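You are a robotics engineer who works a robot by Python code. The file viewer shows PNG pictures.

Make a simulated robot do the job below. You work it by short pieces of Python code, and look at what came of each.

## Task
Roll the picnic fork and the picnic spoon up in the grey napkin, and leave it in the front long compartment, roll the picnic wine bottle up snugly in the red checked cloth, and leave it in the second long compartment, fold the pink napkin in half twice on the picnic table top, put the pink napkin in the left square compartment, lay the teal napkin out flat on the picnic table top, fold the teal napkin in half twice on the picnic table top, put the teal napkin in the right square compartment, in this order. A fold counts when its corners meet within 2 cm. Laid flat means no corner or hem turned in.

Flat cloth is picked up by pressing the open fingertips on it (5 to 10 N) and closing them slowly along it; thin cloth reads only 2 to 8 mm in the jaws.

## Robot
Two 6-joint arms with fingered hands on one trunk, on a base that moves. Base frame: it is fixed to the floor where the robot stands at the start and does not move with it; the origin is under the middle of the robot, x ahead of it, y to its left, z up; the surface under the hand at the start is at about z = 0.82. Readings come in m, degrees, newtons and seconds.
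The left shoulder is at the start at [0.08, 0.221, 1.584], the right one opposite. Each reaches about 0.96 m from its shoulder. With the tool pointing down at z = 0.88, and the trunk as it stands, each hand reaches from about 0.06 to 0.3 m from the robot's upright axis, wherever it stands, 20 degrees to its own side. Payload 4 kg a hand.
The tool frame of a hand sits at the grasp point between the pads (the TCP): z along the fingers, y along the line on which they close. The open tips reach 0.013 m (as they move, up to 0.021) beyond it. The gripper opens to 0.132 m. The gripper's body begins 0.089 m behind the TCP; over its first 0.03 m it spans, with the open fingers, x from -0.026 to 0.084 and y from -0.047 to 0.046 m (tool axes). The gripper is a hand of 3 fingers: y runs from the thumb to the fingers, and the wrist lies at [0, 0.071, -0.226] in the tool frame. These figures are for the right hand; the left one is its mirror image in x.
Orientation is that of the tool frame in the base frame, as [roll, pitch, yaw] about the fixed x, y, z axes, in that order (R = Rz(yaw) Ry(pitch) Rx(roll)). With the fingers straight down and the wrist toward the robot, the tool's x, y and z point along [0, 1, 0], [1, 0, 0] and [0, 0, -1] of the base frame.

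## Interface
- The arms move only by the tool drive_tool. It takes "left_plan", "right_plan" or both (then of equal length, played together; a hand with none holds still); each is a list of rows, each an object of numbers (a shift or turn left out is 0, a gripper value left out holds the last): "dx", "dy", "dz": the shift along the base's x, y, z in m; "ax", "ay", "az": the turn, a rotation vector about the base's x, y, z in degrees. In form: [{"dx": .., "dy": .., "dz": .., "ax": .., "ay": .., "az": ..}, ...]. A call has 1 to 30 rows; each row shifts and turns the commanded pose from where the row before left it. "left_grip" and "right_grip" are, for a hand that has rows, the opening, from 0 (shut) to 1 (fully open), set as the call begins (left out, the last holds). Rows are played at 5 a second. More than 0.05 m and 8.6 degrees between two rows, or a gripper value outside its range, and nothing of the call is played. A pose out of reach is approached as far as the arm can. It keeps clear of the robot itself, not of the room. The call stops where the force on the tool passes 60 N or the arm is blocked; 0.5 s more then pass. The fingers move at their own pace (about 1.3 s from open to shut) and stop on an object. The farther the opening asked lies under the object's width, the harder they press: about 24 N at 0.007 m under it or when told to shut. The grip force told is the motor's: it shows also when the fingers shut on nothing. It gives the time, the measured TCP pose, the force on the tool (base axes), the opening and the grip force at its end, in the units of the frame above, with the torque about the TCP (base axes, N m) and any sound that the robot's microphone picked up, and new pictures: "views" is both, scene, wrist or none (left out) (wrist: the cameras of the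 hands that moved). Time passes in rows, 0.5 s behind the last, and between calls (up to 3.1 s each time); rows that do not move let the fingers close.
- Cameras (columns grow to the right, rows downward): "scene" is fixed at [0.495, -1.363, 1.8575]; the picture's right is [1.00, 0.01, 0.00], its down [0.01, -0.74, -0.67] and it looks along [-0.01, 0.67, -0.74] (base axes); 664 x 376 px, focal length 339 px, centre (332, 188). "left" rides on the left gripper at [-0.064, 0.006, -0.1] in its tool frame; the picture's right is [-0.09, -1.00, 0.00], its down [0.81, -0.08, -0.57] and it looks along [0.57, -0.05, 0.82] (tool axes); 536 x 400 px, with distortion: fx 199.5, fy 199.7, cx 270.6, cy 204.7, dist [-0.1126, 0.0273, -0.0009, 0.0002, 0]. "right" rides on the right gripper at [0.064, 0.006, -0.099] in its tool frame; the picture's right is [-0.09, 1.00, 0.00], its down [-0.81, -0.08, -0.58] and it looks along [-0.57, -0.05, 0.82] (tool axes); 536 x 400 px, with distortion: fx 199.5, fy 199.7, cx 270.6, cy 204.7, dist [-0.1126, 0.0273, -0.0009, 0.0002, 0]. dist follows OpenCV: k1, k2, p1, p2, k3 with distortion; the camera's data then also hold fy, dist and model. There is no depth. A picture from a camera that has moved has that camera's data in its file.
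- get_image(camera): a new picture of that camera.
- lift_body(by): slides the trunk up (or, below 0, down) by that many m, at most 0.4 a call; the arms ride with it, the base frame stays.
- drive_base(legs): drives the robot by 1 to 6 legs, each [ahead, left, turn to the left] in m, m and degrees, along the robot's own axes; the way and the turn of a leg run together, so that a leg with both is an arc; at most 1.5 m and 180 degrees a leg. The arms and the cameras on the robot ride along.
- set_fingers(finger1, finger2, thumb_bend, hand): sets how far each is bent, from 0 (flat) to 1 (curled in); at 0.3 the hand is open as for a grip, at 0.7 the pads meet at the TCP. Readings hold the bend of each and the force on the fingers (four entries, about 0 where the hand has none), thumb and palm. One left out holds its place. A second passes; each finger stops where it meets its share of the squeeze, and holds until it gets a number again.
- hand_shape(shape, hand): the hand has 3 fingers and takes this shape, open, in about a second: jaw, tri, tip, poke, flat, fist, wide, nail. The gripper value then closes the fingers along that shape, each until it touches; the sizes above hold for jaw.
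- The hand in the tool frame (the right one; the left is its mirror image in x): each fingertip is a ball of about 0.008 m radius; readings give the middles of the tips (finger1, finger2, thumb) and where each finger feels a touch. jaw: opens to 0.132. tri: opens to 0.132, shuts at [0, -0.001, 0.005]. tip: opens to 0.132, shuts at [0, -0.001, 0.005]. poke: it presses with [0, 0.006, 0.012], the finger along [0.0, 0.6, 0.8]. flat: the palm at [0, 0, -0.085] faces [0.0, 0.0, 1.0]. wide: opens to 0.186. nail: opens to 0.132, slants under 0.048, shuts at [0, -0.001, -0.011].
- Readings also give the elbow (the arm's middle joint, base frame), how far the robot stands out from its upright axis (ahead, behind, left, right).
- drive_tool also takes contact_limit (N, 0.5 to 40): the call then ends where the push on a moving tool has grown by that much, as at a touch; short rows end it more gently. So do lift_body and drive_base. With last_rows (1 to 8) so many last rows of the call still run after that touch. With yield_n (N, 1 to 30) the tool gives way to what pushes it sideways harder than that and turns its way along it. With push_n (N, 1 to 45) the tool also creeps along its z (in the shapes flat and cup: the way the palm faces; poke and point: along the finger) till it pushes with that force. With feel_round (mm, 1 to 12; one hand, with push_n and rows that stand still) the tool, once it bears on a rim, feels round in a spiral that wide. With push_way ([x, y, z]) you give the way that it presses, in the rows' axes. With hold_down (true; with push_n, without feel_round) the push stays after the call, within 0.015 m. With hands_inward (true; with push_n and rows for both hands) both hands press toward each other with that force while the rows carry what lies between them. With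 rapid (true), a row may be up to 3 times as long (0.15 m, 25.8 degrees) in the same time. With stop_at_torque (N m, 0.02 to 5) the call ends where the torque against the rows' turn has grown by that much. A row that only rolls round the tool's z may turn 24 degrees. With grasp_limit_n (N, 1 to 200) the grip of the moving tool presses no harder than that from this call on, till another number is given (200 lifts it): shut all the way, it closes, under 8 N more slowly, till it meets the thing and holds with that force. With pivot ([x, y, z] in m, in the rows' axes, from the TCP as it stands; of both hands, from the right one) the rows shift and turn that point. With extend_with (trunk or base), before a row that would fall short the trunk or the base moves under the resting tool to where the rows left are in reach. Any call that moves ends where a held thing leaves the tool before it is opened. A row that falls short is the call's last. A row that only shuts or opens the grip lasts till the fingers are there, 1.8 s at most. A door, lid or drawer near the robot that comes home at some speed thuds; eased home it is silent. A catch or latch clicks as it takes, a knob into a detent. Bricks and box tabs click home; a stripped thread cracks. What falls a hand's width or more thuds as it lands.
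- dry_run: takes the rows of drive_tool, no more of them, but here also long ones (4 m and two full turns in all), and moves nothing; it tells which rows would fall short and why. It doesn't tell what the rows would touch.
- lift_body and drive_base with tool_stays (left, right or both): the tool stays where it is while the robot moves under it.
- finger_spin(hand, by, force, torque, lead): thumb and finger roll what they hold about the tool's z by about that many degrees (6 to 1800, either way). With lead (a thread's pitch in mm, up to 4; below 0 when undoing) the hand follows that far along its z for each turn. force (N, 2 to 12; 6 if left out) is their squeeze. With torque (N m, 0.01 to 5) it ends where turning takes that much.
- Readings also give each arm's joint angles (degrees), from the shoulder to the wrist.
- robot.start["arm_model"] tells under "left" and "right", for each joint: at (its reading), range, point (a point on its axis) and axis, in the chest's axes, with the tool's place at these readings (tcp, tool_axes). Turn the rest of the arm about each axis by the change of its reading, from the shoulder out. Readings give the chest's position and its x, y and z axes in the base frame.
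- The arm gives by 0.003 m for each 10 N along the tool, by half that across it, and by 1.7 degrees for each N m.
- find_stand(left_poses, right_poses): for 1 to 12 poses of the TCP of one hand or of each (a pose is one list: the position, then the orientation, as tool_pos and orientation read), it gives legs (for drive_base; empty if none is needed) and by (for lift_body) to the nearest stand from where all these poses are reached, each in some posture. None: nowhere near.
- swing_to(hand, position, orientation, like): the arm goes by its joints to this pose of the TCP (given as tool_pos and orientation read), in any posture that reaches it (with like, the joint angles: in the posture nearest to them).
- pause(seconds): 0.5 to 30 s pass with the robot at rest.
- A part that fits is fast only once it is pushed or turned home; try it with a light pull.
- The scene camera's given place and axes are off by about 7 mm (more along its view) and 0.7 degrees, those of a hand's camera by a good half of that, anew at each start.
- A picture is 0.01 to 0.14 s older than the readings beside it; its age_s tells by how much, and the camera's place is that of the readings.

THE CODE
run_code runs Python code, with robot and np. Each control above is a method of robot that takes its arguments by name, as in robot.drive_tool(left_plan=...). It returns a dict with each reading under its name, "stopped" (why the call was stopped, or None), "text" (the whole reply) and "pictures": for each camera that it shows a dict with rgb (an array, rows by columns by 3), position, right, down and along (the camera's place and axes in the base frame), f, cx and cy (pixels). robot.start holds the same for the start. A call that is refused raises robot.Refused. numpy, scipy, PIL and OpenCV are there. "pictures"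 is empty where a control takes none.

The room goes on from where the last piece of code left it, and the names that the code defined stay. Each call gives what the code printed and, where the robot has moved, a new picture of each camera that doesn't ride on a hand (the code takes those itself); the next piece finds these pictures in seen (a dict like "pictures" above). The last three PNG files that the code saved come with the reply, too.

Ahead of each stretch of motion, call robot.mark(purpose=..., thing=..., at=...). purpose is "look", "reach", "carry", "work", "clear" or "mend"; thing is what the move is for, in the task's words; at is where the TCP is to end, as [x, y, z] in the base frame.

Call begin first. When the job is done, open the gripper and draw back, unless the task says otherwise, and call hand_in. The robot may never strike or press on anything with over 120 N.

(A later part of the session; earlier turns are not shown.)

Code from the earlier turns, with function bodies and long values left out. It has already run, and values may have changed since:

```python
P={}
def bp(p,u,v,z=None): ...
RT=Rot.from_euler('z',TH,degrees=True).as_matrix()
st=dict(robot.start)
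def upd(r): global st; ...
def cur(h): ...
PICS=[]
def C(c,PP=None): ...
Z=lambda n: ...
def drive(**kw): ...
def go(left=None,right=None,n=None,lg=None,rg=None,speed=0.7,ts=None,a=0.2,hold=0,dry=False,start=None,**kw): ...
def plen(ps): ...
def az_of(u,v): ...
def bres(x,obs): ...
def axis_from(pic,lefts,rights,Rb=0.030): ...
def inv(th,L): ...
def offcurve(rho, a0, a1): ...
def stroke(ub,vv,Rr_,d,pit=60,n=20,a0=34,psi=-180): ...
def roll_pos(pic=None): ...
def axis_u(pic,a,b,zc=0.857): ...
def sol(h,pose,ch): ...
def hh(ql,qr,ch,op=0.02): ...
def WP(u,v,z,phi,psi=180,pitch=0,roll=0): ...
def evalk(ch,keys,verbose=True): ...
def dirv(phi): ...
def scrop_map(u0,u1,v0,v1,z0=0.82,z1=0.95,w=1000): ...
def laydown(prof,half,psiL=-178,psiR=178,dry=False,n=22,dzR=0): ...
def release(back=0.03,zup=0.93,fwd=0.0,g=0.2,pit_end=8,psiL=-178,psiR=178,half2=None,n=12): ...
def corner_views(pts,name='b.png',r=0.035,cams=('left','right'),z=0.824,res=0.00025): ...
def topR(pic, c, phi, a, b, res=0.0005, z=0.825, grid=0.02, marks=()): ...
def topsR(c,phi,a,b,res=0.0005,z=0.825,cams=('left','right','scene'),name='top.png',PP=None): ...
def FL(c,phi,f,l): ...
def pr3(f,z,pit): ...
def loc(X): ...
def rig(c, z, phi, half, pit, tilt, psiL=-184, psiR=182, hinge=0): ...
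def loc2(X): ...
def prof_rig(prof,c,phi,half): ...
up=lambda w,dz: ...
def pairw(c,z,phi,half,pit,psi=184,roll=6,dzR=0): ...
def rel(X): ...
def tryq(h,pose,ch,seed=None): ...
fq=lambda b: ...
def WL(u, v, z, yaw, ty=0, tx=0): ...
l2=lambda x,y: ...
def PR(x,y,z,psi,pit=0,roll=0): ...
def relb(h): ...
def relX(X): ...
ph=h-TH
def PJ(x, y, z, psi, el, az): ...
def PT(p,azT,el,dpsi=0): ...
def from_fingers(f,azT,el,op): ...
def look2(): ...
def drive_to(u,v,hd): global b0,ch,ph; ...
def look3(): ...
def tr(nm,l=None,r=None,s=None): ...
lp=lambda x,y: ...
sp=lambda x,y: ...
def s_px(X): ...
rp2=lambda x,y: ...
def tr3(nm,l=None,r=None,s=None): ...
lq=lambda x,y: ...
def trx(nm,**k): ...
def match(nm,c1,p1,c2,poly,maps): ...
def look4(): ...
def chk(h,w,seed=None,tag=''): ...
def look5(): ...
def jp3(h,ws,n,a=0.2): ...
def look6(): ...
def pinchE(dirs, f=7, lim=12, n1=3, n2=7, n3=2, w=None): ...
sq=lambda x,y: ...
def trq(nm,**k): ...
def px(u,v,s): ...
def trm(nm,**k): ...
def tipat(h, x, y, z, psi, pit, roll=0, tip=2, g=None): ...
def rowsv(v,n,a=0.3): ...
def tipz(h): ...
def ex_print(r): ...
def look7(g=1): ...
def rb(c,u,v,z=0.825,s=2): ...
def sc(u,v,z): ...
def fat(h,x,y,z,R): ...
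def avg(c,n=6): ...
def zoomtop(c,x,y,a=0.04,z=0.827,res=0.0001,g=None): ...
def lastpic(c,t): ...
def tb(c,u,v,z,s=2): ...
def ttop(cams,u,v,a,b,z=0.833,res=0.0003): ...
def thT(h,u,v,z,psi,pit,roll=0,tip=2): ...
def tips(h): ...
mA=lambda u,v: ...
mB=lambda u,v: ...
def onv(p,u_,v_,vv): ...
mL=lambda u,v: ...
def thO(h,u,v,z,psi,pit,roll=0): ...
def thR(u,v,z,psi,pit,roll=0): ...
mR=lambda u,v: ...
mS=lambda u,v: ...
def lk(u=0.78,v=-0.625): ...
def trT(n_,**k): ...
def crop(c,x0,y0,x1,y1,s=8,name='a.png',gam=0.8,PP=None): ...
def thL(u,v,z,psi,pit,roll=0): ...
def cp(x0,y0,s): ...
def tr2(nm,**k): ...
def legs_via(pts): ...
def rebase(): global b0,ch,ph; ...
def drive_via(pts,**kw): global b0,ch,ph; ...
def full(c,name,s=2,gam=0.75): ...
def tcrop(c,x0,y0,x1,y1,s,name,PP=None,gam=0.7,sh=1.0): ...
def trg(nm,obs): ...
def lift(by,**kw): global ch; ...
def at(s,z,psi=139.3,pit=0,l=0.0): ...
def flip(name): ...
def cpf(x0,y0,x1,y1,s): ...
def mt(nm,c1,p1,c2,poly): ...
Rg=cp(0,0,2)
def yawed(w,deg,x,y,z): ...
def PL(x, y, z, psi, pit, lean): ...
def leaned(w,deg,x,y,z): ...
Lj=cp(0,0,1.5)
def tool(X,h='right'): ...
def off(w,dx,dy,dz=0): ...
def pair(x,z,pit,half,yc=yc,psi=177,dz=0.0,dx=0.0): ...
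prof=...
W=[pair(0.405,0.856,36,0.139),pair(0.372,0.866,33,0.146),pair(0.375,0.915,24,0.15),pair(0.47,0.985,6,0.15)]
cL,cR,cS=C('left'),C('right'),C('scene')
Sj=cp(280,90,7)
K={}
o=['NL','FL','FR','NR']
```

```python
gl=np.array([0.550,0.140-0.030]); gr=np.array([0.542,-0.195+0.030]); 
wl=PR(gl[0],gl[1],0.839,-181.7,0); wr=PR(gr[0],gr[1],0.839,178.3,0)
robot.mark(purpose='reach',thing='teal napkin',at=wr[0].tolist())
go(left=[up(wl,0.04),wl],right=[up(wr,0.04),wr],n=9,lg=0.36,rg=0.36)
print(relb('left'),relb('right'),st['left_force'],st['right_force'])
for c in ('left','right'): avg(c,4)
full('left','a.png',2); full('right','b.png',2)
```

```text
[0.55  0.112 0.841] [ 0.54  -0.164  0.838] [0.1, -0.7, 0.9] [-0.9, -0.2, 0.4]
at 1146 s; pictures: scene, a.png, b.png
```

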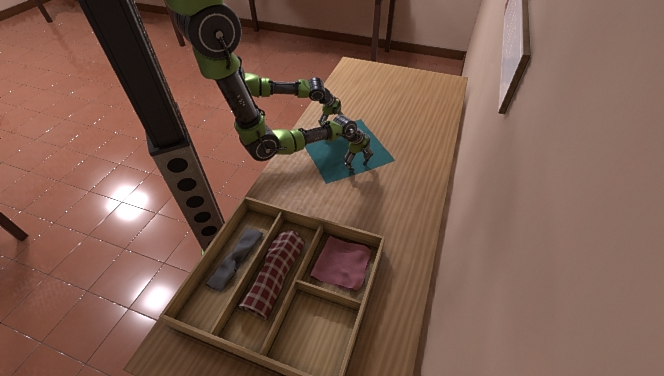

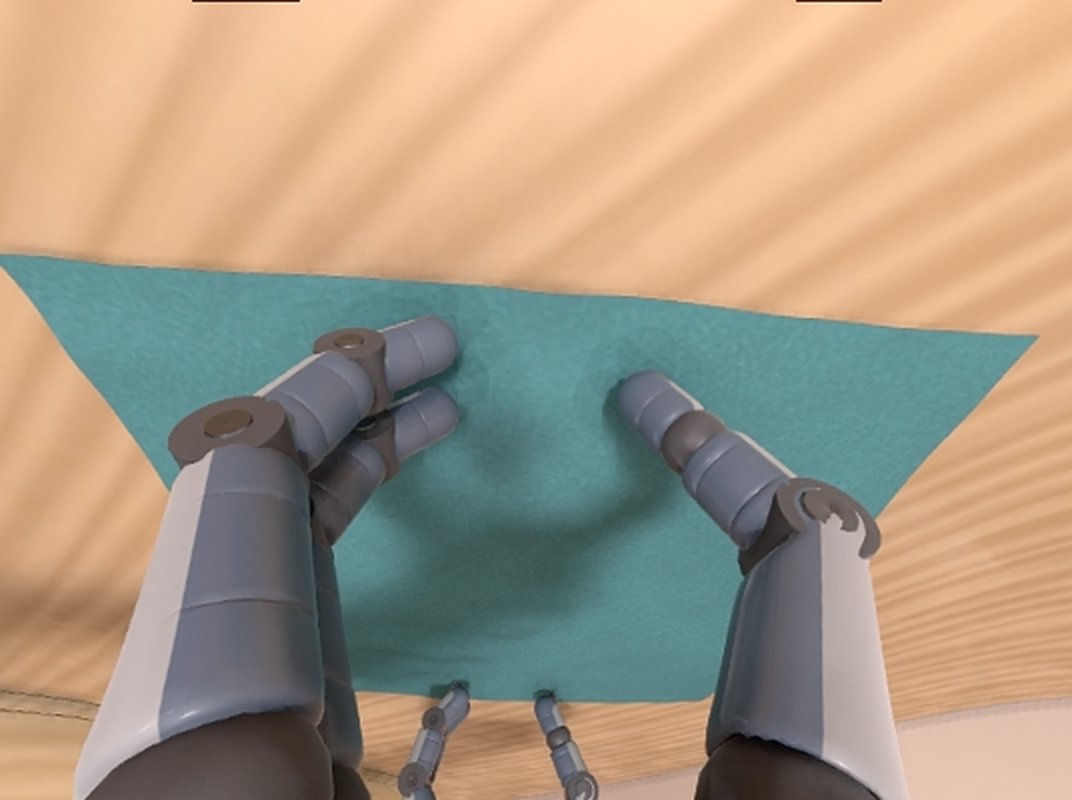

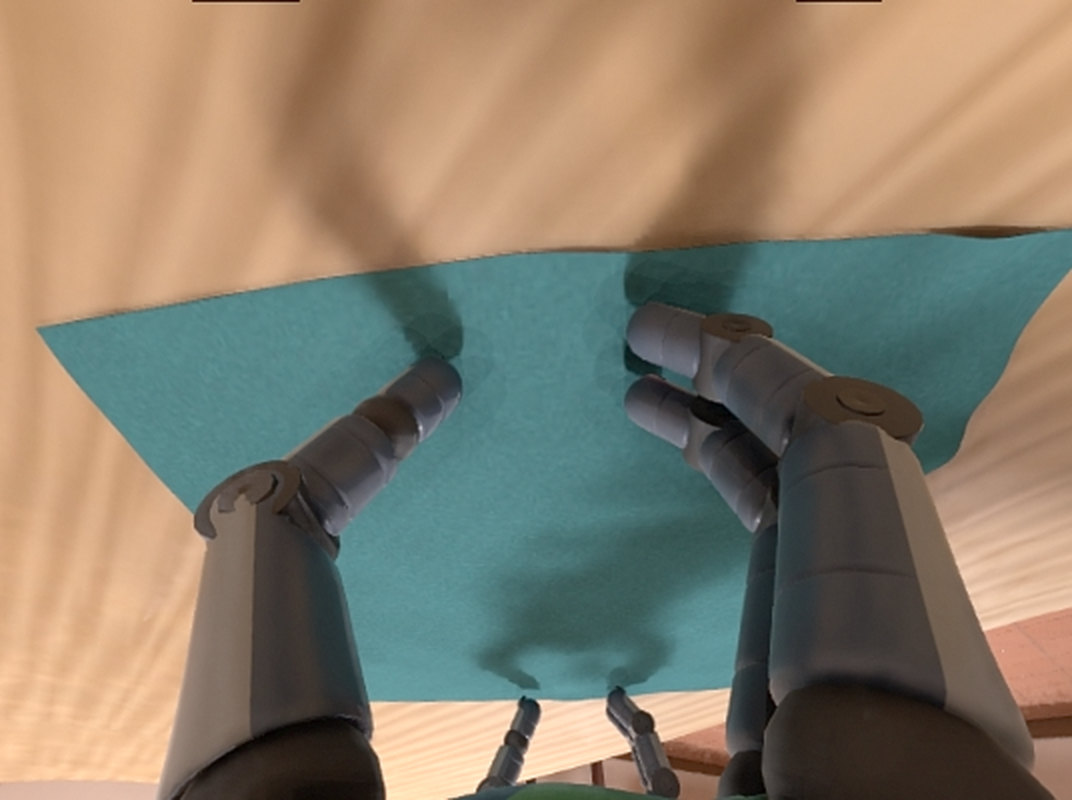

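```python
cL,cR=C('left'),C('right')
print(relX(bp(cL,*Rg(-3,253),0.823)),relX(bp(cL,*Rg(1037,337),0.823)),relX(bp(cR,*Rg(37,328),0.823)))
for h in ('left','right'):
    p,R=cur(h); t=[relX(p+R@np.array(x)) for x in st[h+'_fingertips']]; print(h,t,((t[0]+t[1])/2+t[2])/2)
```

```text
[0.384 0.143 0.823] [0.724 0.137 0.823] [ 0.709 -0.2    0.823]
left [array([0.52 , 0.126, 0.836]), array([0.518, 0.101, 0.836]), array([0.582, 0.11 , 0.837])] [0.55  0.112 0.837]
right [array([ 0.508, -0.175,  0.833]), array([ 0.508, -0.151,  0.833]), array([ 0.573, -0.166,  0.835])] [ 0.54  -0.164  0.834]
at 1146 s; pictures: none, as the robot has not moved
```

```python
robot.mark(purpose='work',thing='teal napkin',at=cur('right')[0].tolist())
fw=RT@np.r_[dirv(ph),0]
r0=lambda s:dict(dx=float(fw[0]*s),dy=float(fw[1]*s))
drive(left_plan=[dict(r0(0.003),dz=-0.002)]+Z(3),right_plan=[r0(0.002)]+Z(3),push_n=7)
print(relb('left'),relb('right'),st['left_force'],st['right_force'])
drive(left_plan=Z(7),right_plan=Z(7),left_grip=0,right_grip=0,push_n=7,grasp_limit_n=7)
print(relb('left'),relb('right'),st['left_opening'],st['right_opening'])
for c in ('left','right'): avg(c,4)
full('left','a.png',2); full('right','b.png',2)
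```

```text
[0.553 0.112 0.835] [ 0.542 -0.164  0.836] [-1.2, -0.5, 8.3] [0.1, -0.8, 8.2]
[0.556 0.111 0.836] [ 0.544 -0.164  0.834] 0.0022 0.0069
at 1150 s; pictures: scene, a.png, b.png
```

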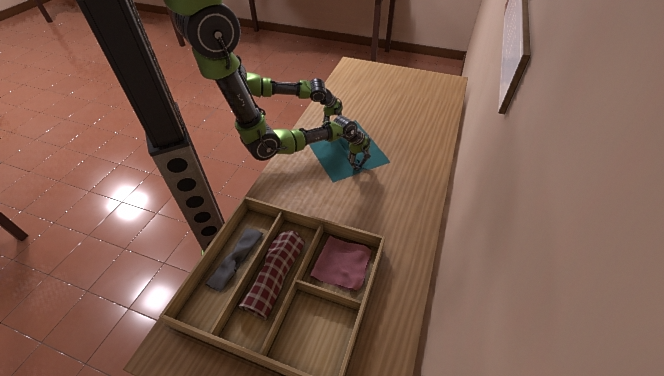

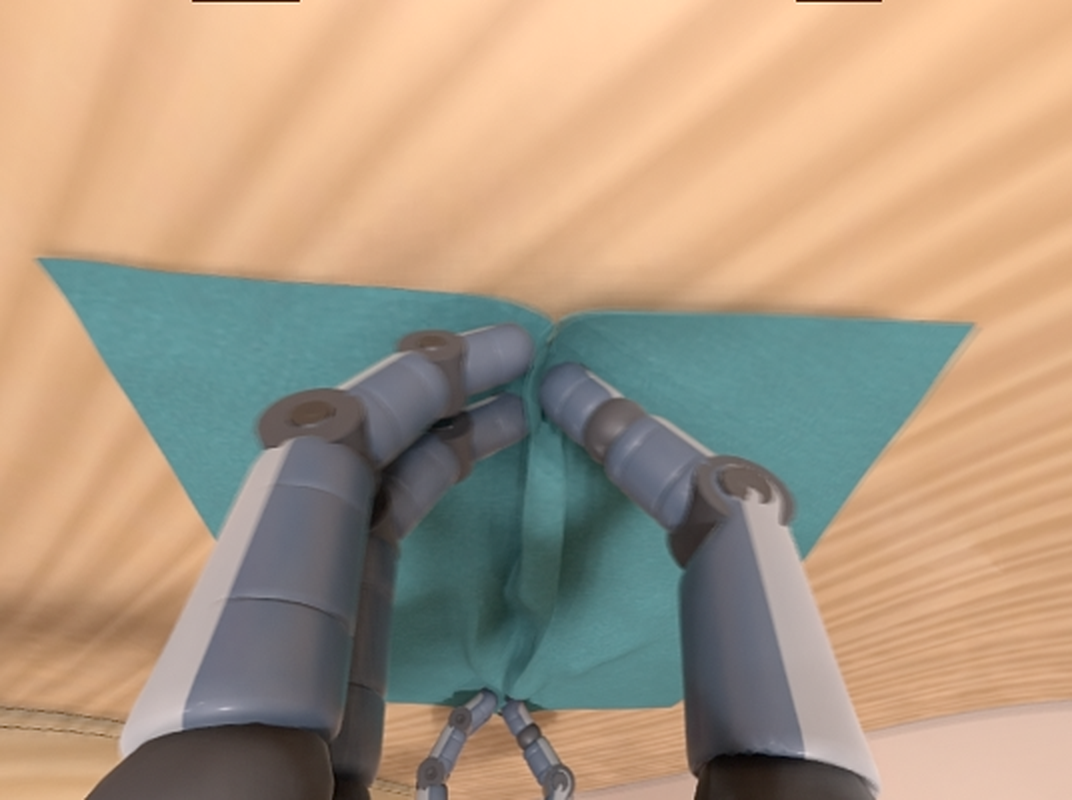

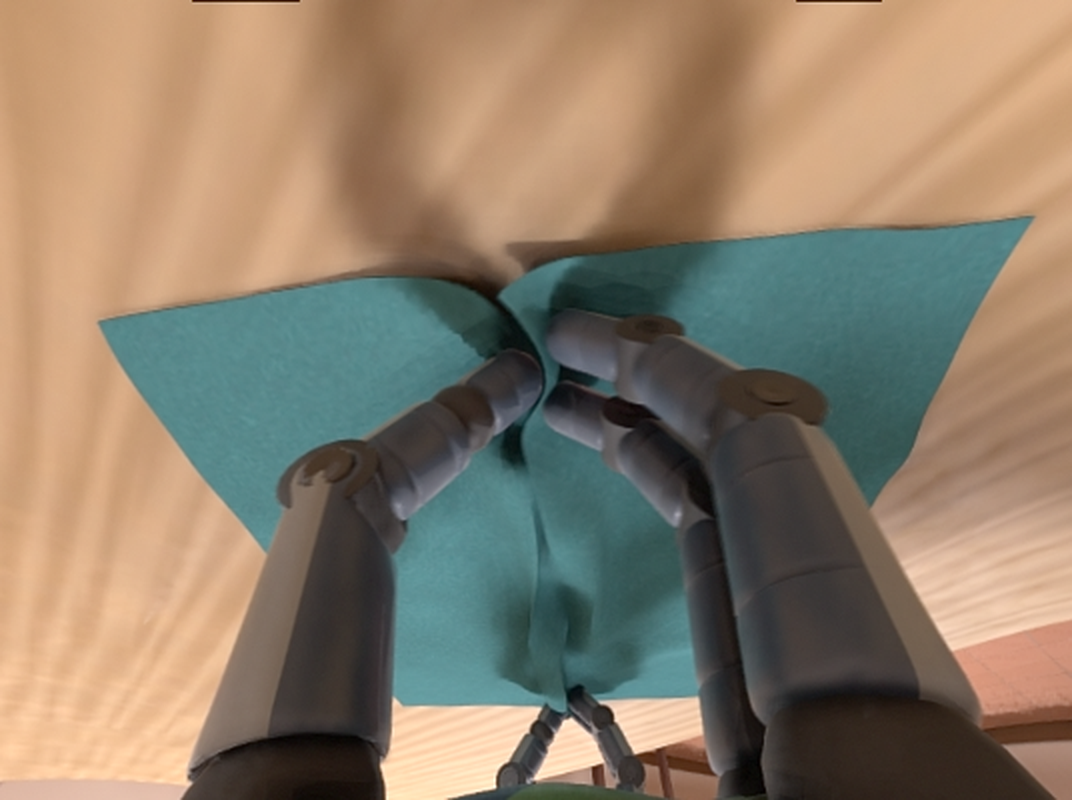

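```python
for c in ('left','right'): avg(c,3)
cL,cR=C('left'),C('right')
print(relX(bp(cL,*Rg(38,258),0.823)),relX(bp(cL,*Rg(973,324),0.823)),relX(bp(cR,*Rg(1034,216),0.823)),relX(bp(cR,*Rg(98,322),0.823)))
yc=-0.0265
W=[pair(0.551,0.87,0,0.1378,yc,180,dx=0.010),pair(0.553,0.96,3,0.138,yc,180,dx=0.006),pair(0.60,1.025,10,0.138,yc,179,dx=0.002),pair(0.66,1.03,16,0.138,yc,178)]
robot.mark(purpose='work',thing='teal napkin',at=W[-1][1][0].tolist())
go(left=[w[0] for w in W],right=[w[1] for w in W],n=16,lg=0,rg=0,grasp_limit_n=14,ts=[0,0.2,0.48,0.75,1])
print(st['left_force'],st['right_force'],st['left_opening'],st['right_opening'])
for c in ('scene','left'): avg(c,6)
for c in ('left','right','scene'): avg(c,4)
full('left','a.png',2); full('right','b.png',2); crop('scene',310,60,420,180,8,'c.png',gam=0.6)
```

```text
[0.409 0.144 0.823] [0.697 0.141 0.823] [ 0.402 -0.198  0.823] [ 0.684 -0.202  0.823]
[-0.7, -0.4, 0.1] [-0.2, -0.5, -0.1] 0.0 0.0004
at 1157 s; pictures: scene, a.png, b.png, c.png
```

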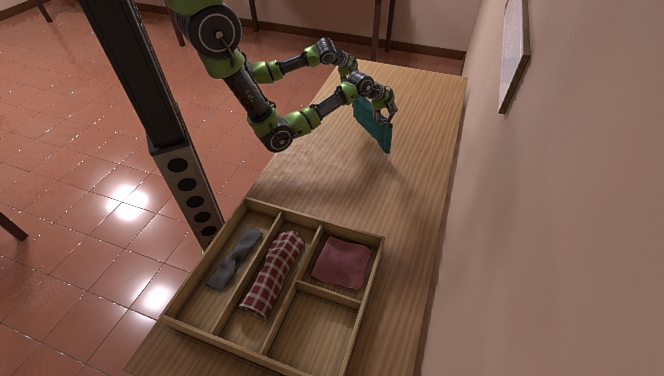

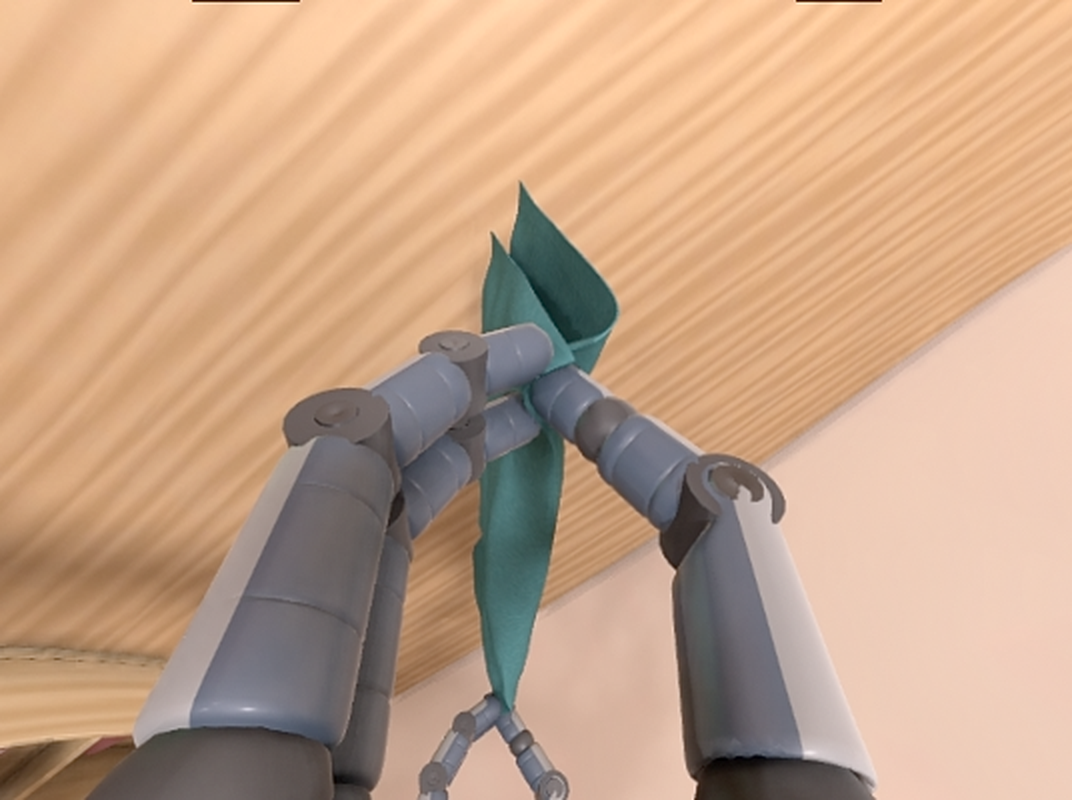

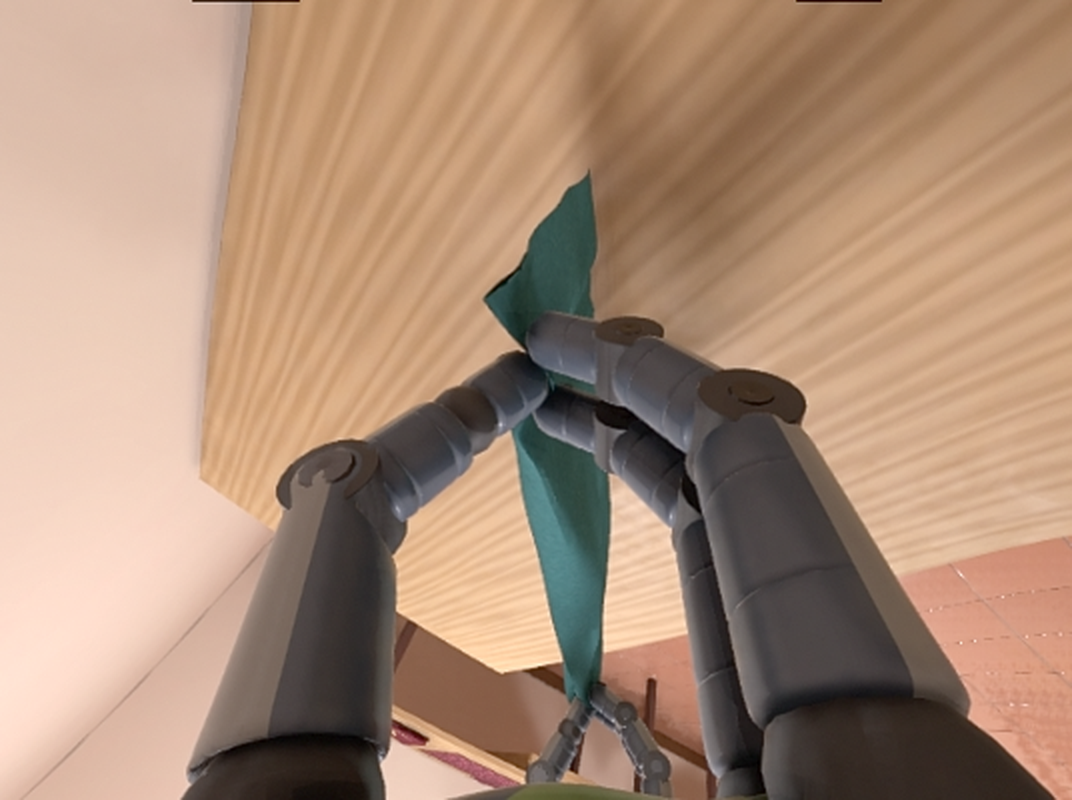

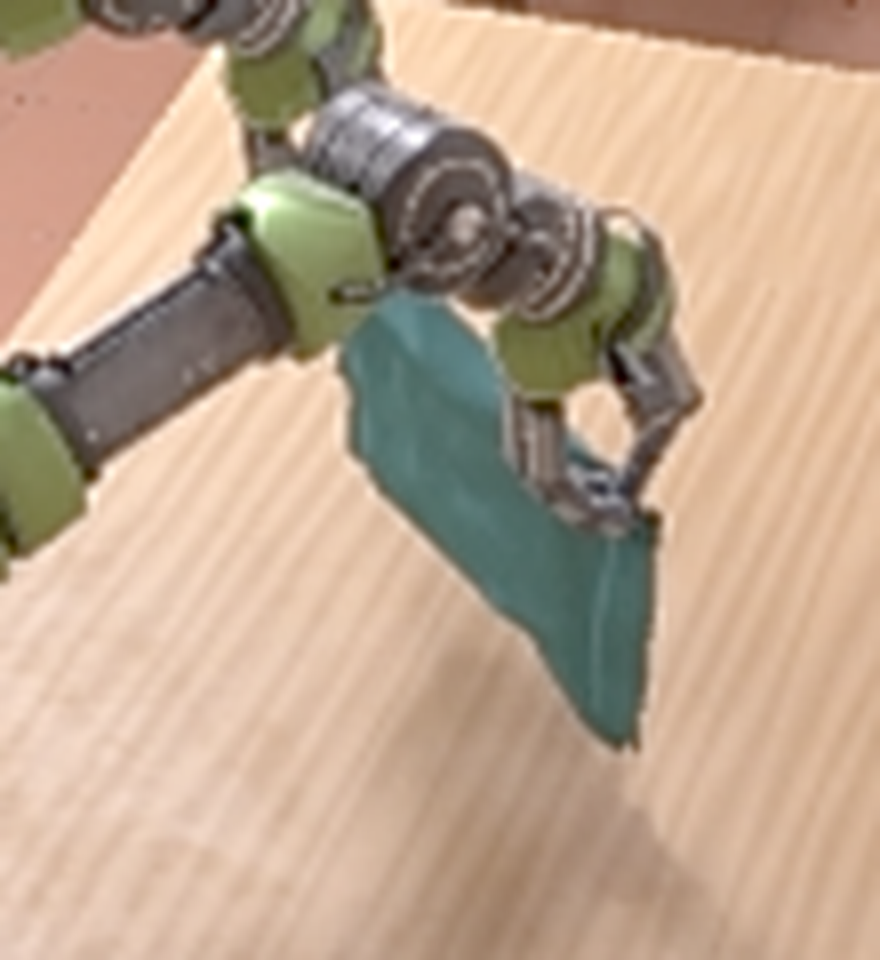

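```python
prof=[(0.70,1.02,18),(0.705,1.0,20),(0.68,0.98,22),(0.635,0.953,24),(0.58,0.917,27),(0.528,0.88,30),(0.492,0.854,33)]
W=[pair(x,z,p,0.138,yc,178) for x,z,p in prof]
robot.mark(purpose='work',thing='teal napkin',at=W[-1][1][0].tolist())
go(left=[w[0] for w in W],right=[w[1] for w in W],n=18)
print(st['left_force'],st['right_force'])
for c in ('left','right','scene'): avg(c,4)
full('left','a.png',2); full('right','b.png',2); crop('scene',280,90,430,200,7,'c.png',gam=0.6)
```

```text
[-0.4, 0.2, 0.1] [0.2, 0.6, 0.1]
at 1161 s; pictures: scene, a.png, b.png, c.png
```

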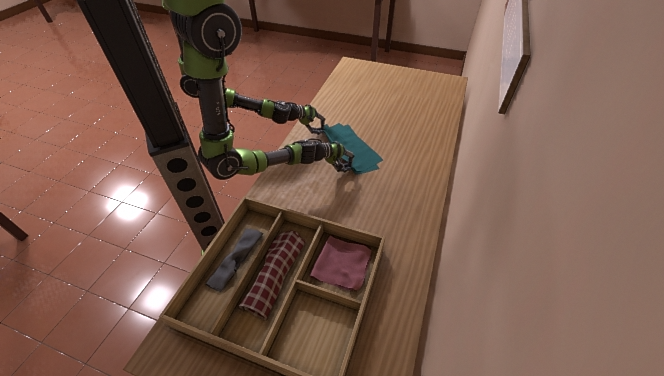

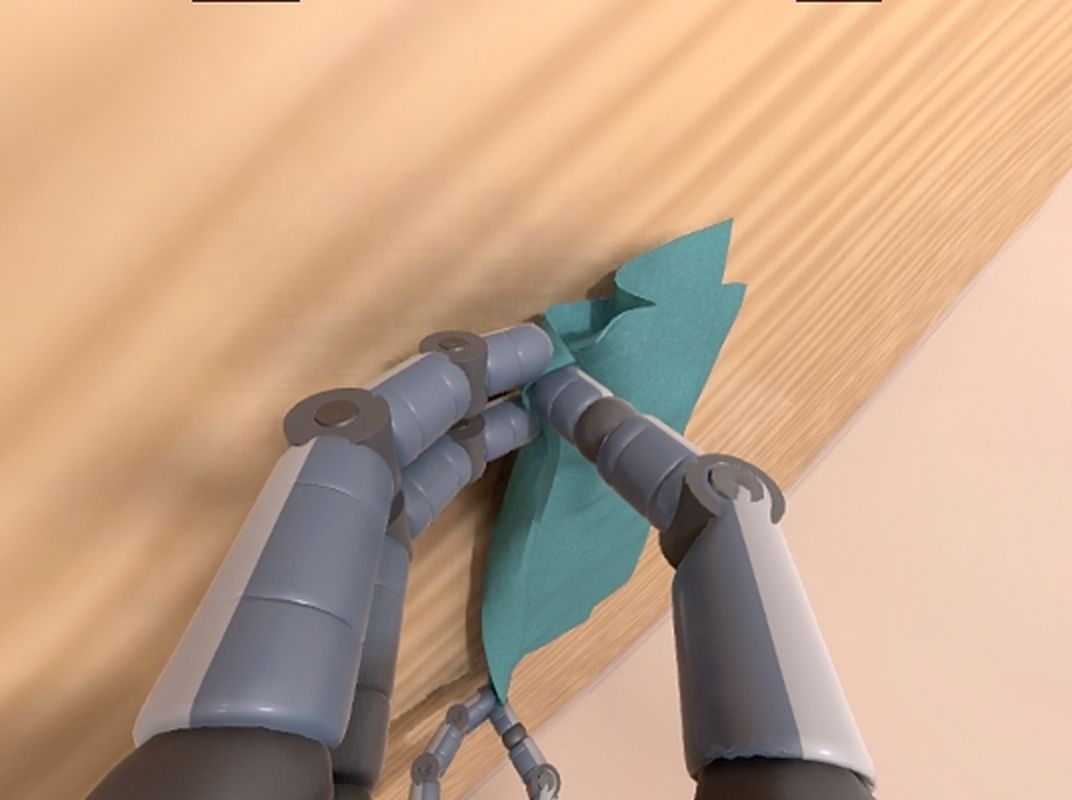

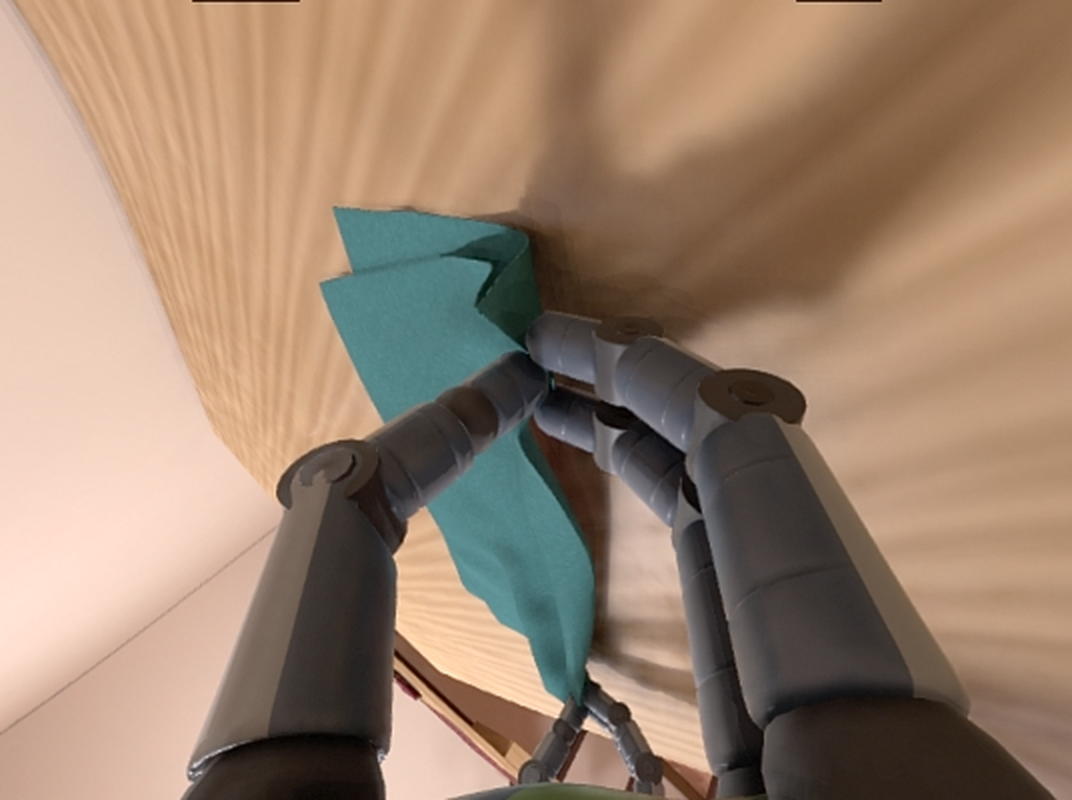

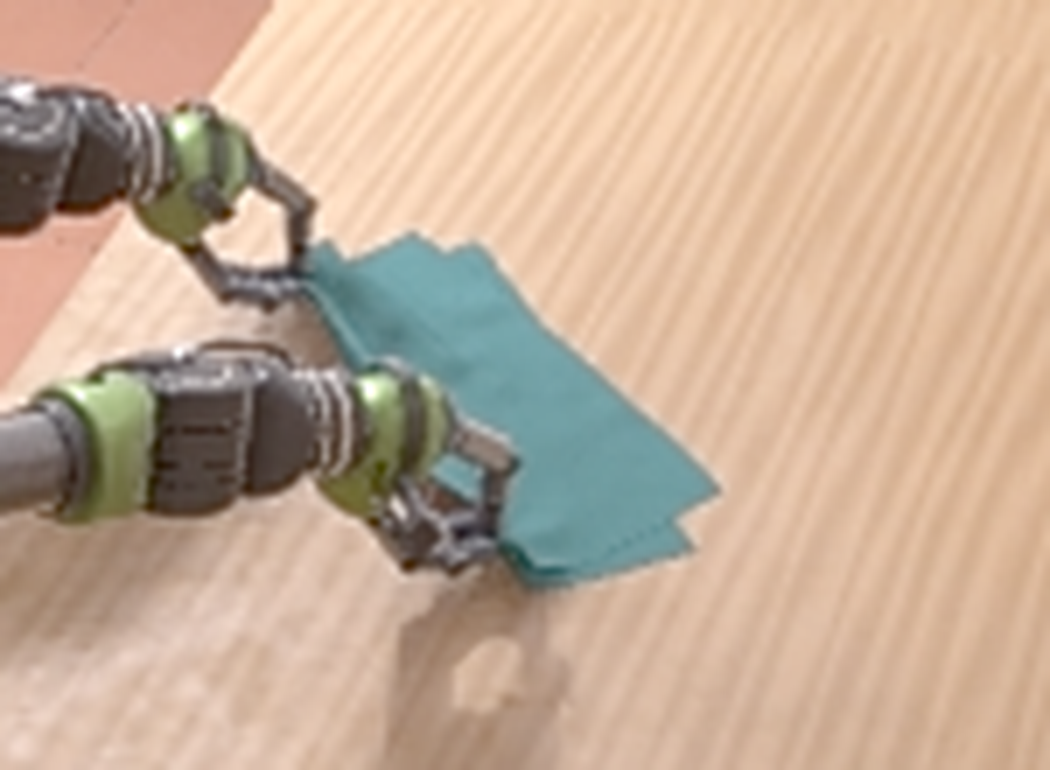

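```python
cL,cR,cS=C('left'),C('right'),C('scene')
Q={}
Q['UL']=relX(bp(cL,*Rg(732,218),0.824)); Q['LL']=relX(bp(cL,*Rg(746,285),0.823)); Q['UR']=relX(bp(cR,*Rg(320,283),0.825)); Q['LR']=relX(bp(cR,*Rg(333,207),0.823))
print(Q); print([relX(bp(cS,*Sj(*q),0.823)) for q in ((412,232),(476,243),(720,490),(694,549))])
l,r=relb('left'),relb('right'); print(l,r)
for k in Q: print(k,round(float(np.linalg.norm(Q[k]-l)),3),round(float(np.linalg.norm(Q[k]-r)),3))
print(np.linalg.norm(Q['UL']-Q['UR']),np.linalg.norm(Q['LL']-Q['LR']))
avg('left',10); avg('right',10)
tcrop('left',230,95,390,270,6,'a.png',sh=0.8,gam=0.8); tcrop('right',145,90,315,270,6,'b.png',sh=0.8,gam=0.8)
```

```text
{'UL': array([0.604, 0.16 , 0.824]), 'LL': array([0.64 , 0.128, 0.823]), 'UR': array([ 0.66 , -0.175,  0.825]), 'LR': array([ 0.621, -0.213,  0.823])}
[array([0.61 , 0.156, 0.823]), array([0.644, 0.124, 0.823]), array([ 0.665, -0.168,  0.823]), array([ 0.622, -0.207,  0.823])]
[0.493 0.111 0.854] [ 0.492 -0.163  0.854]
UL 0.125 0.343
LL 0.151 0.328
UR 0.332 0.171
LR 0.35 0.142
0.33964981966725666 0.341528915320504
at 1161 s; pictures: a.png, b.png
```

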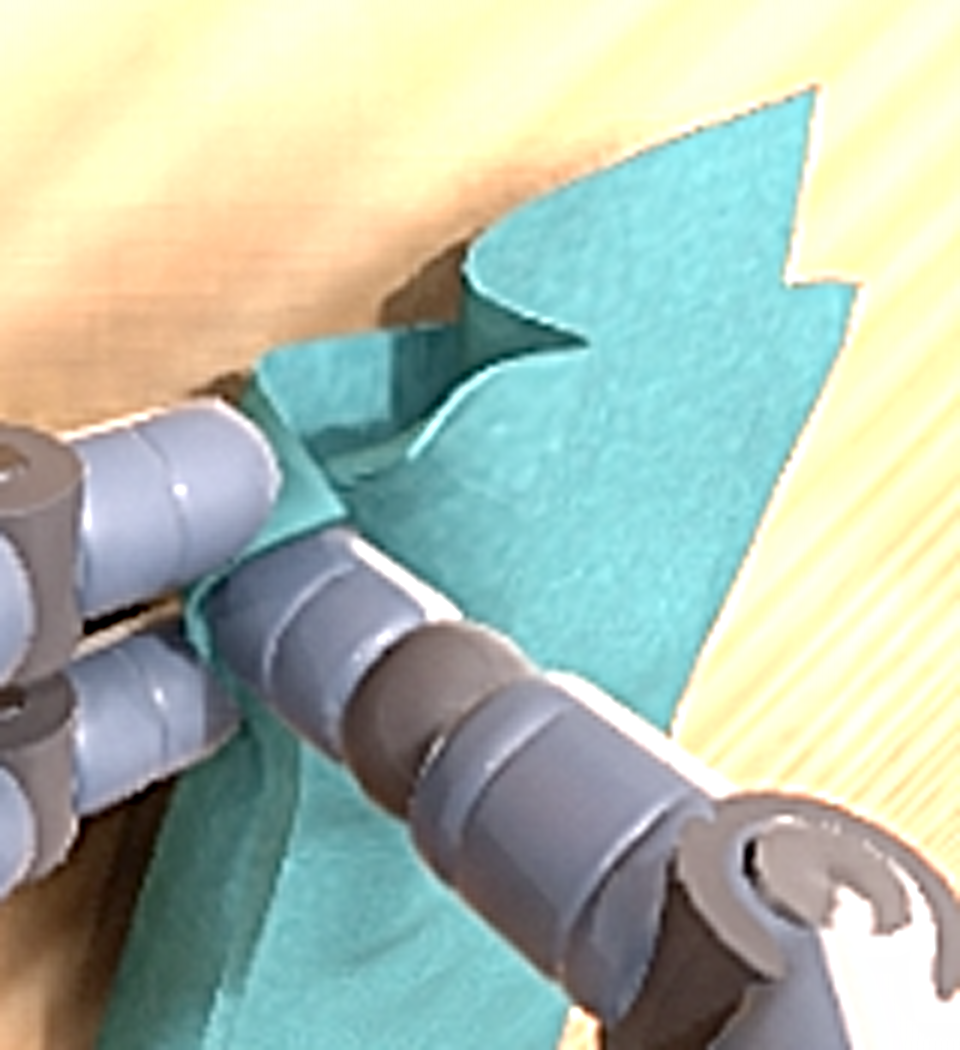

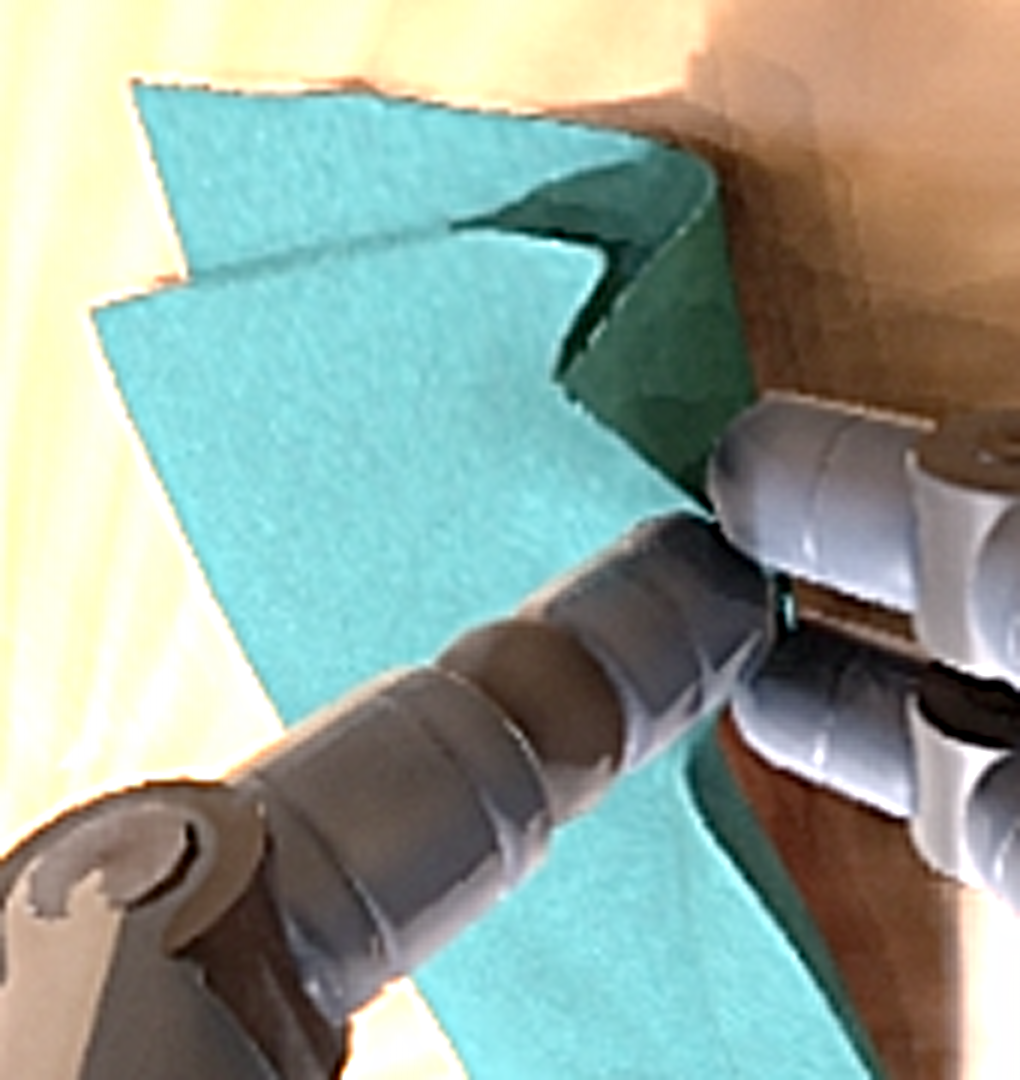

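```python
ts_=sorted(set((p.get('cam') if isinstance(p,dict) else p[0],round(p['t'] if isinstance(p,dict) else p[1],1)) for p in PICS[-200:])) if False else None
PH={c:lastpic(c,1157) for c in ('left','right','scene')}
hL,hR,hS=[C(c,PH) for c in ('left','right','scene')]; Sk=cp(310,60,8)
for z in (0.865,0.88):
    print(z,'far L',relX(bp(hL,*Rg(520,181),z)),'near L',relX(bp(hL,*Rg(492,232),z)),'R',relX(bp(hR,*Rg(589,170),z)))
trg('R1',[(hR,*Rg(589,170)),(hS,*Sk(620,748))]); trg('R2',[(hR,*Rg(589,170)),(hS,*Sk(637,750))])
trg('Lnear',[(hL,*Rg(492,232)),(hS,*Sk(352,452))]); trg('Lnear?',[(hL,*Rg(492,232)),(hS,*Sk(375,490))]);trg('Lfar',[(hL,*Rg(520,181)),(hS,*Sk(352,452))])
tcrop('left',225,80,325,220,8,'a.png',PP=PH,sh=0.8,gam=0.8); tcrop('right',230,75,330,215,8,'b.png',PP=PH,sh=0.8,gam=0.8)
```

```text
0.865 far L [0.682 0.155 0.865] near L [0.668 0.125 0.865] R [ 0.668 -0.208  0.865]
0.88 far L [0.678 0.156 0.88 ] near L [0.665 0.128 0.88 ] R [ 0.666 -0.209  0.88 ]
R1 [ 0.767 -0.05   0.896] rel [ 0.659 -0.208  0.896] [0.004 0.004]
R2 [ 0.771 -0.049  0.895] rel [ 0.663 -0.211  0.895] [0. 0.]
Lnear [0.538 0.19  0.863] rel [0.672 0.123 0.863] [0.004 0.004]
Lnear? [0.55  0.192 0.835] rel [0.681 0.116 0.835] [0.008 0.008]
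Lfar [0.531 0.224 0.838] rel [0.69  0.152 0.838] [0.002 0.002]
at 1161 s; pictures: a.png, b.png
```

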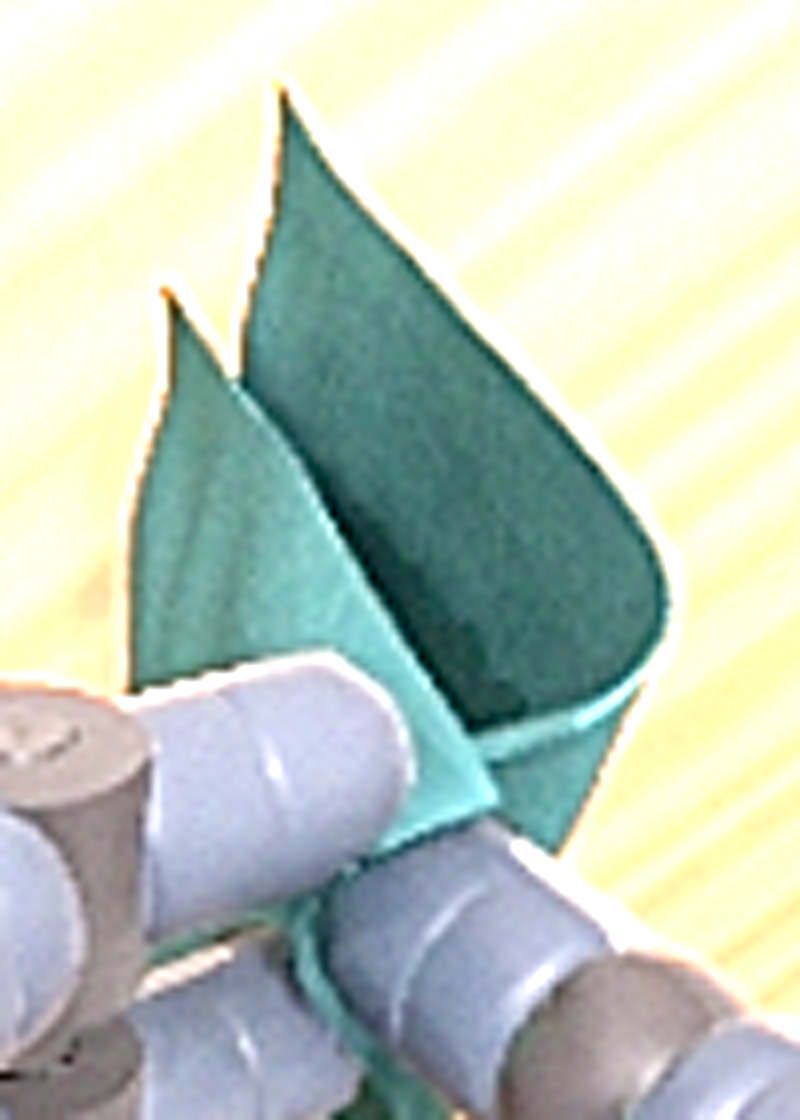

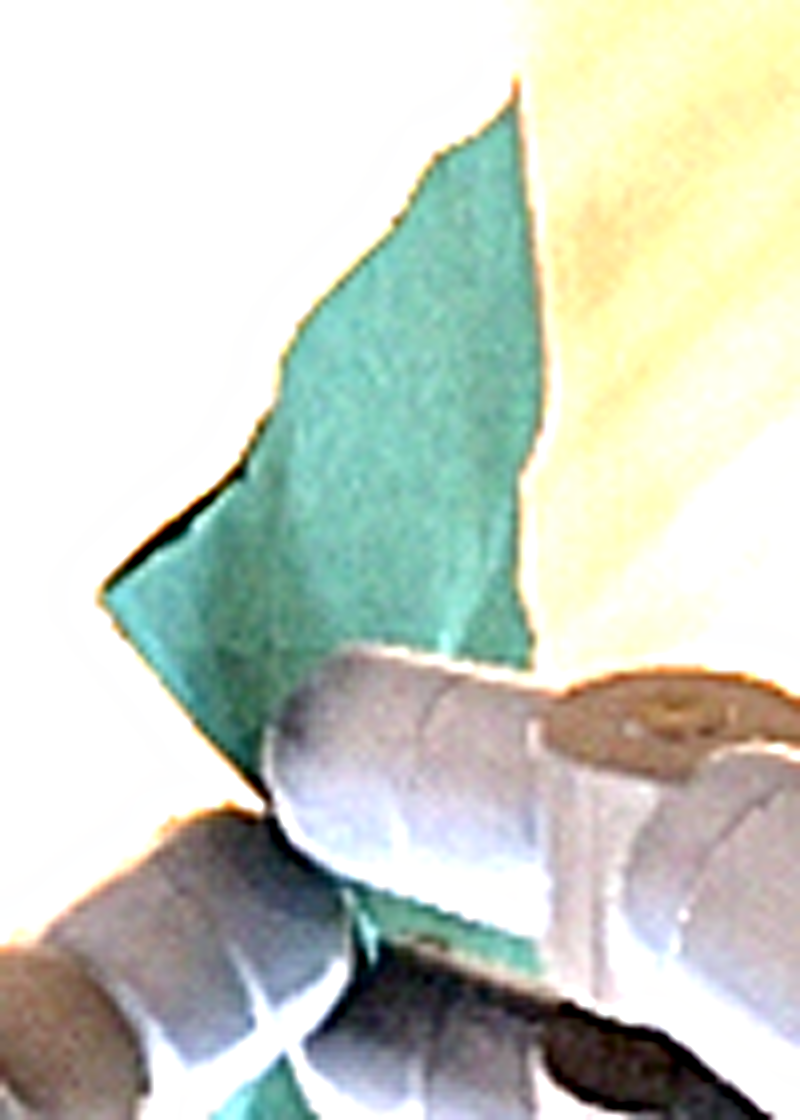

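```python
W=[pair(0.482,0.856,33,0.139,yc),pair(0.448,0.866,30,0.142,yc),pair(0.455,0.91,20,0.146,yc),pair(0.56,0.95,4,0.15,yc)]
robot.mark(purpose='clear',thing='teal napkin',at=W[-1][1][0].tolist())
go(left=[w[0] for w in W],right=[w[1] for w in W],n=14,lg=0.3,rg=0.3,ts=[0,0.2,0.42,0.62,1])
for c in ('scene','left','right'): avg(c,6)
full('left','a.png',2); full('right','b.png',2); crop('scene',280,90,430,200,7,'c.png',gam=0.6)
```

```text
at 1164 s; pictures: scene, a.png, b.png, c.png
```

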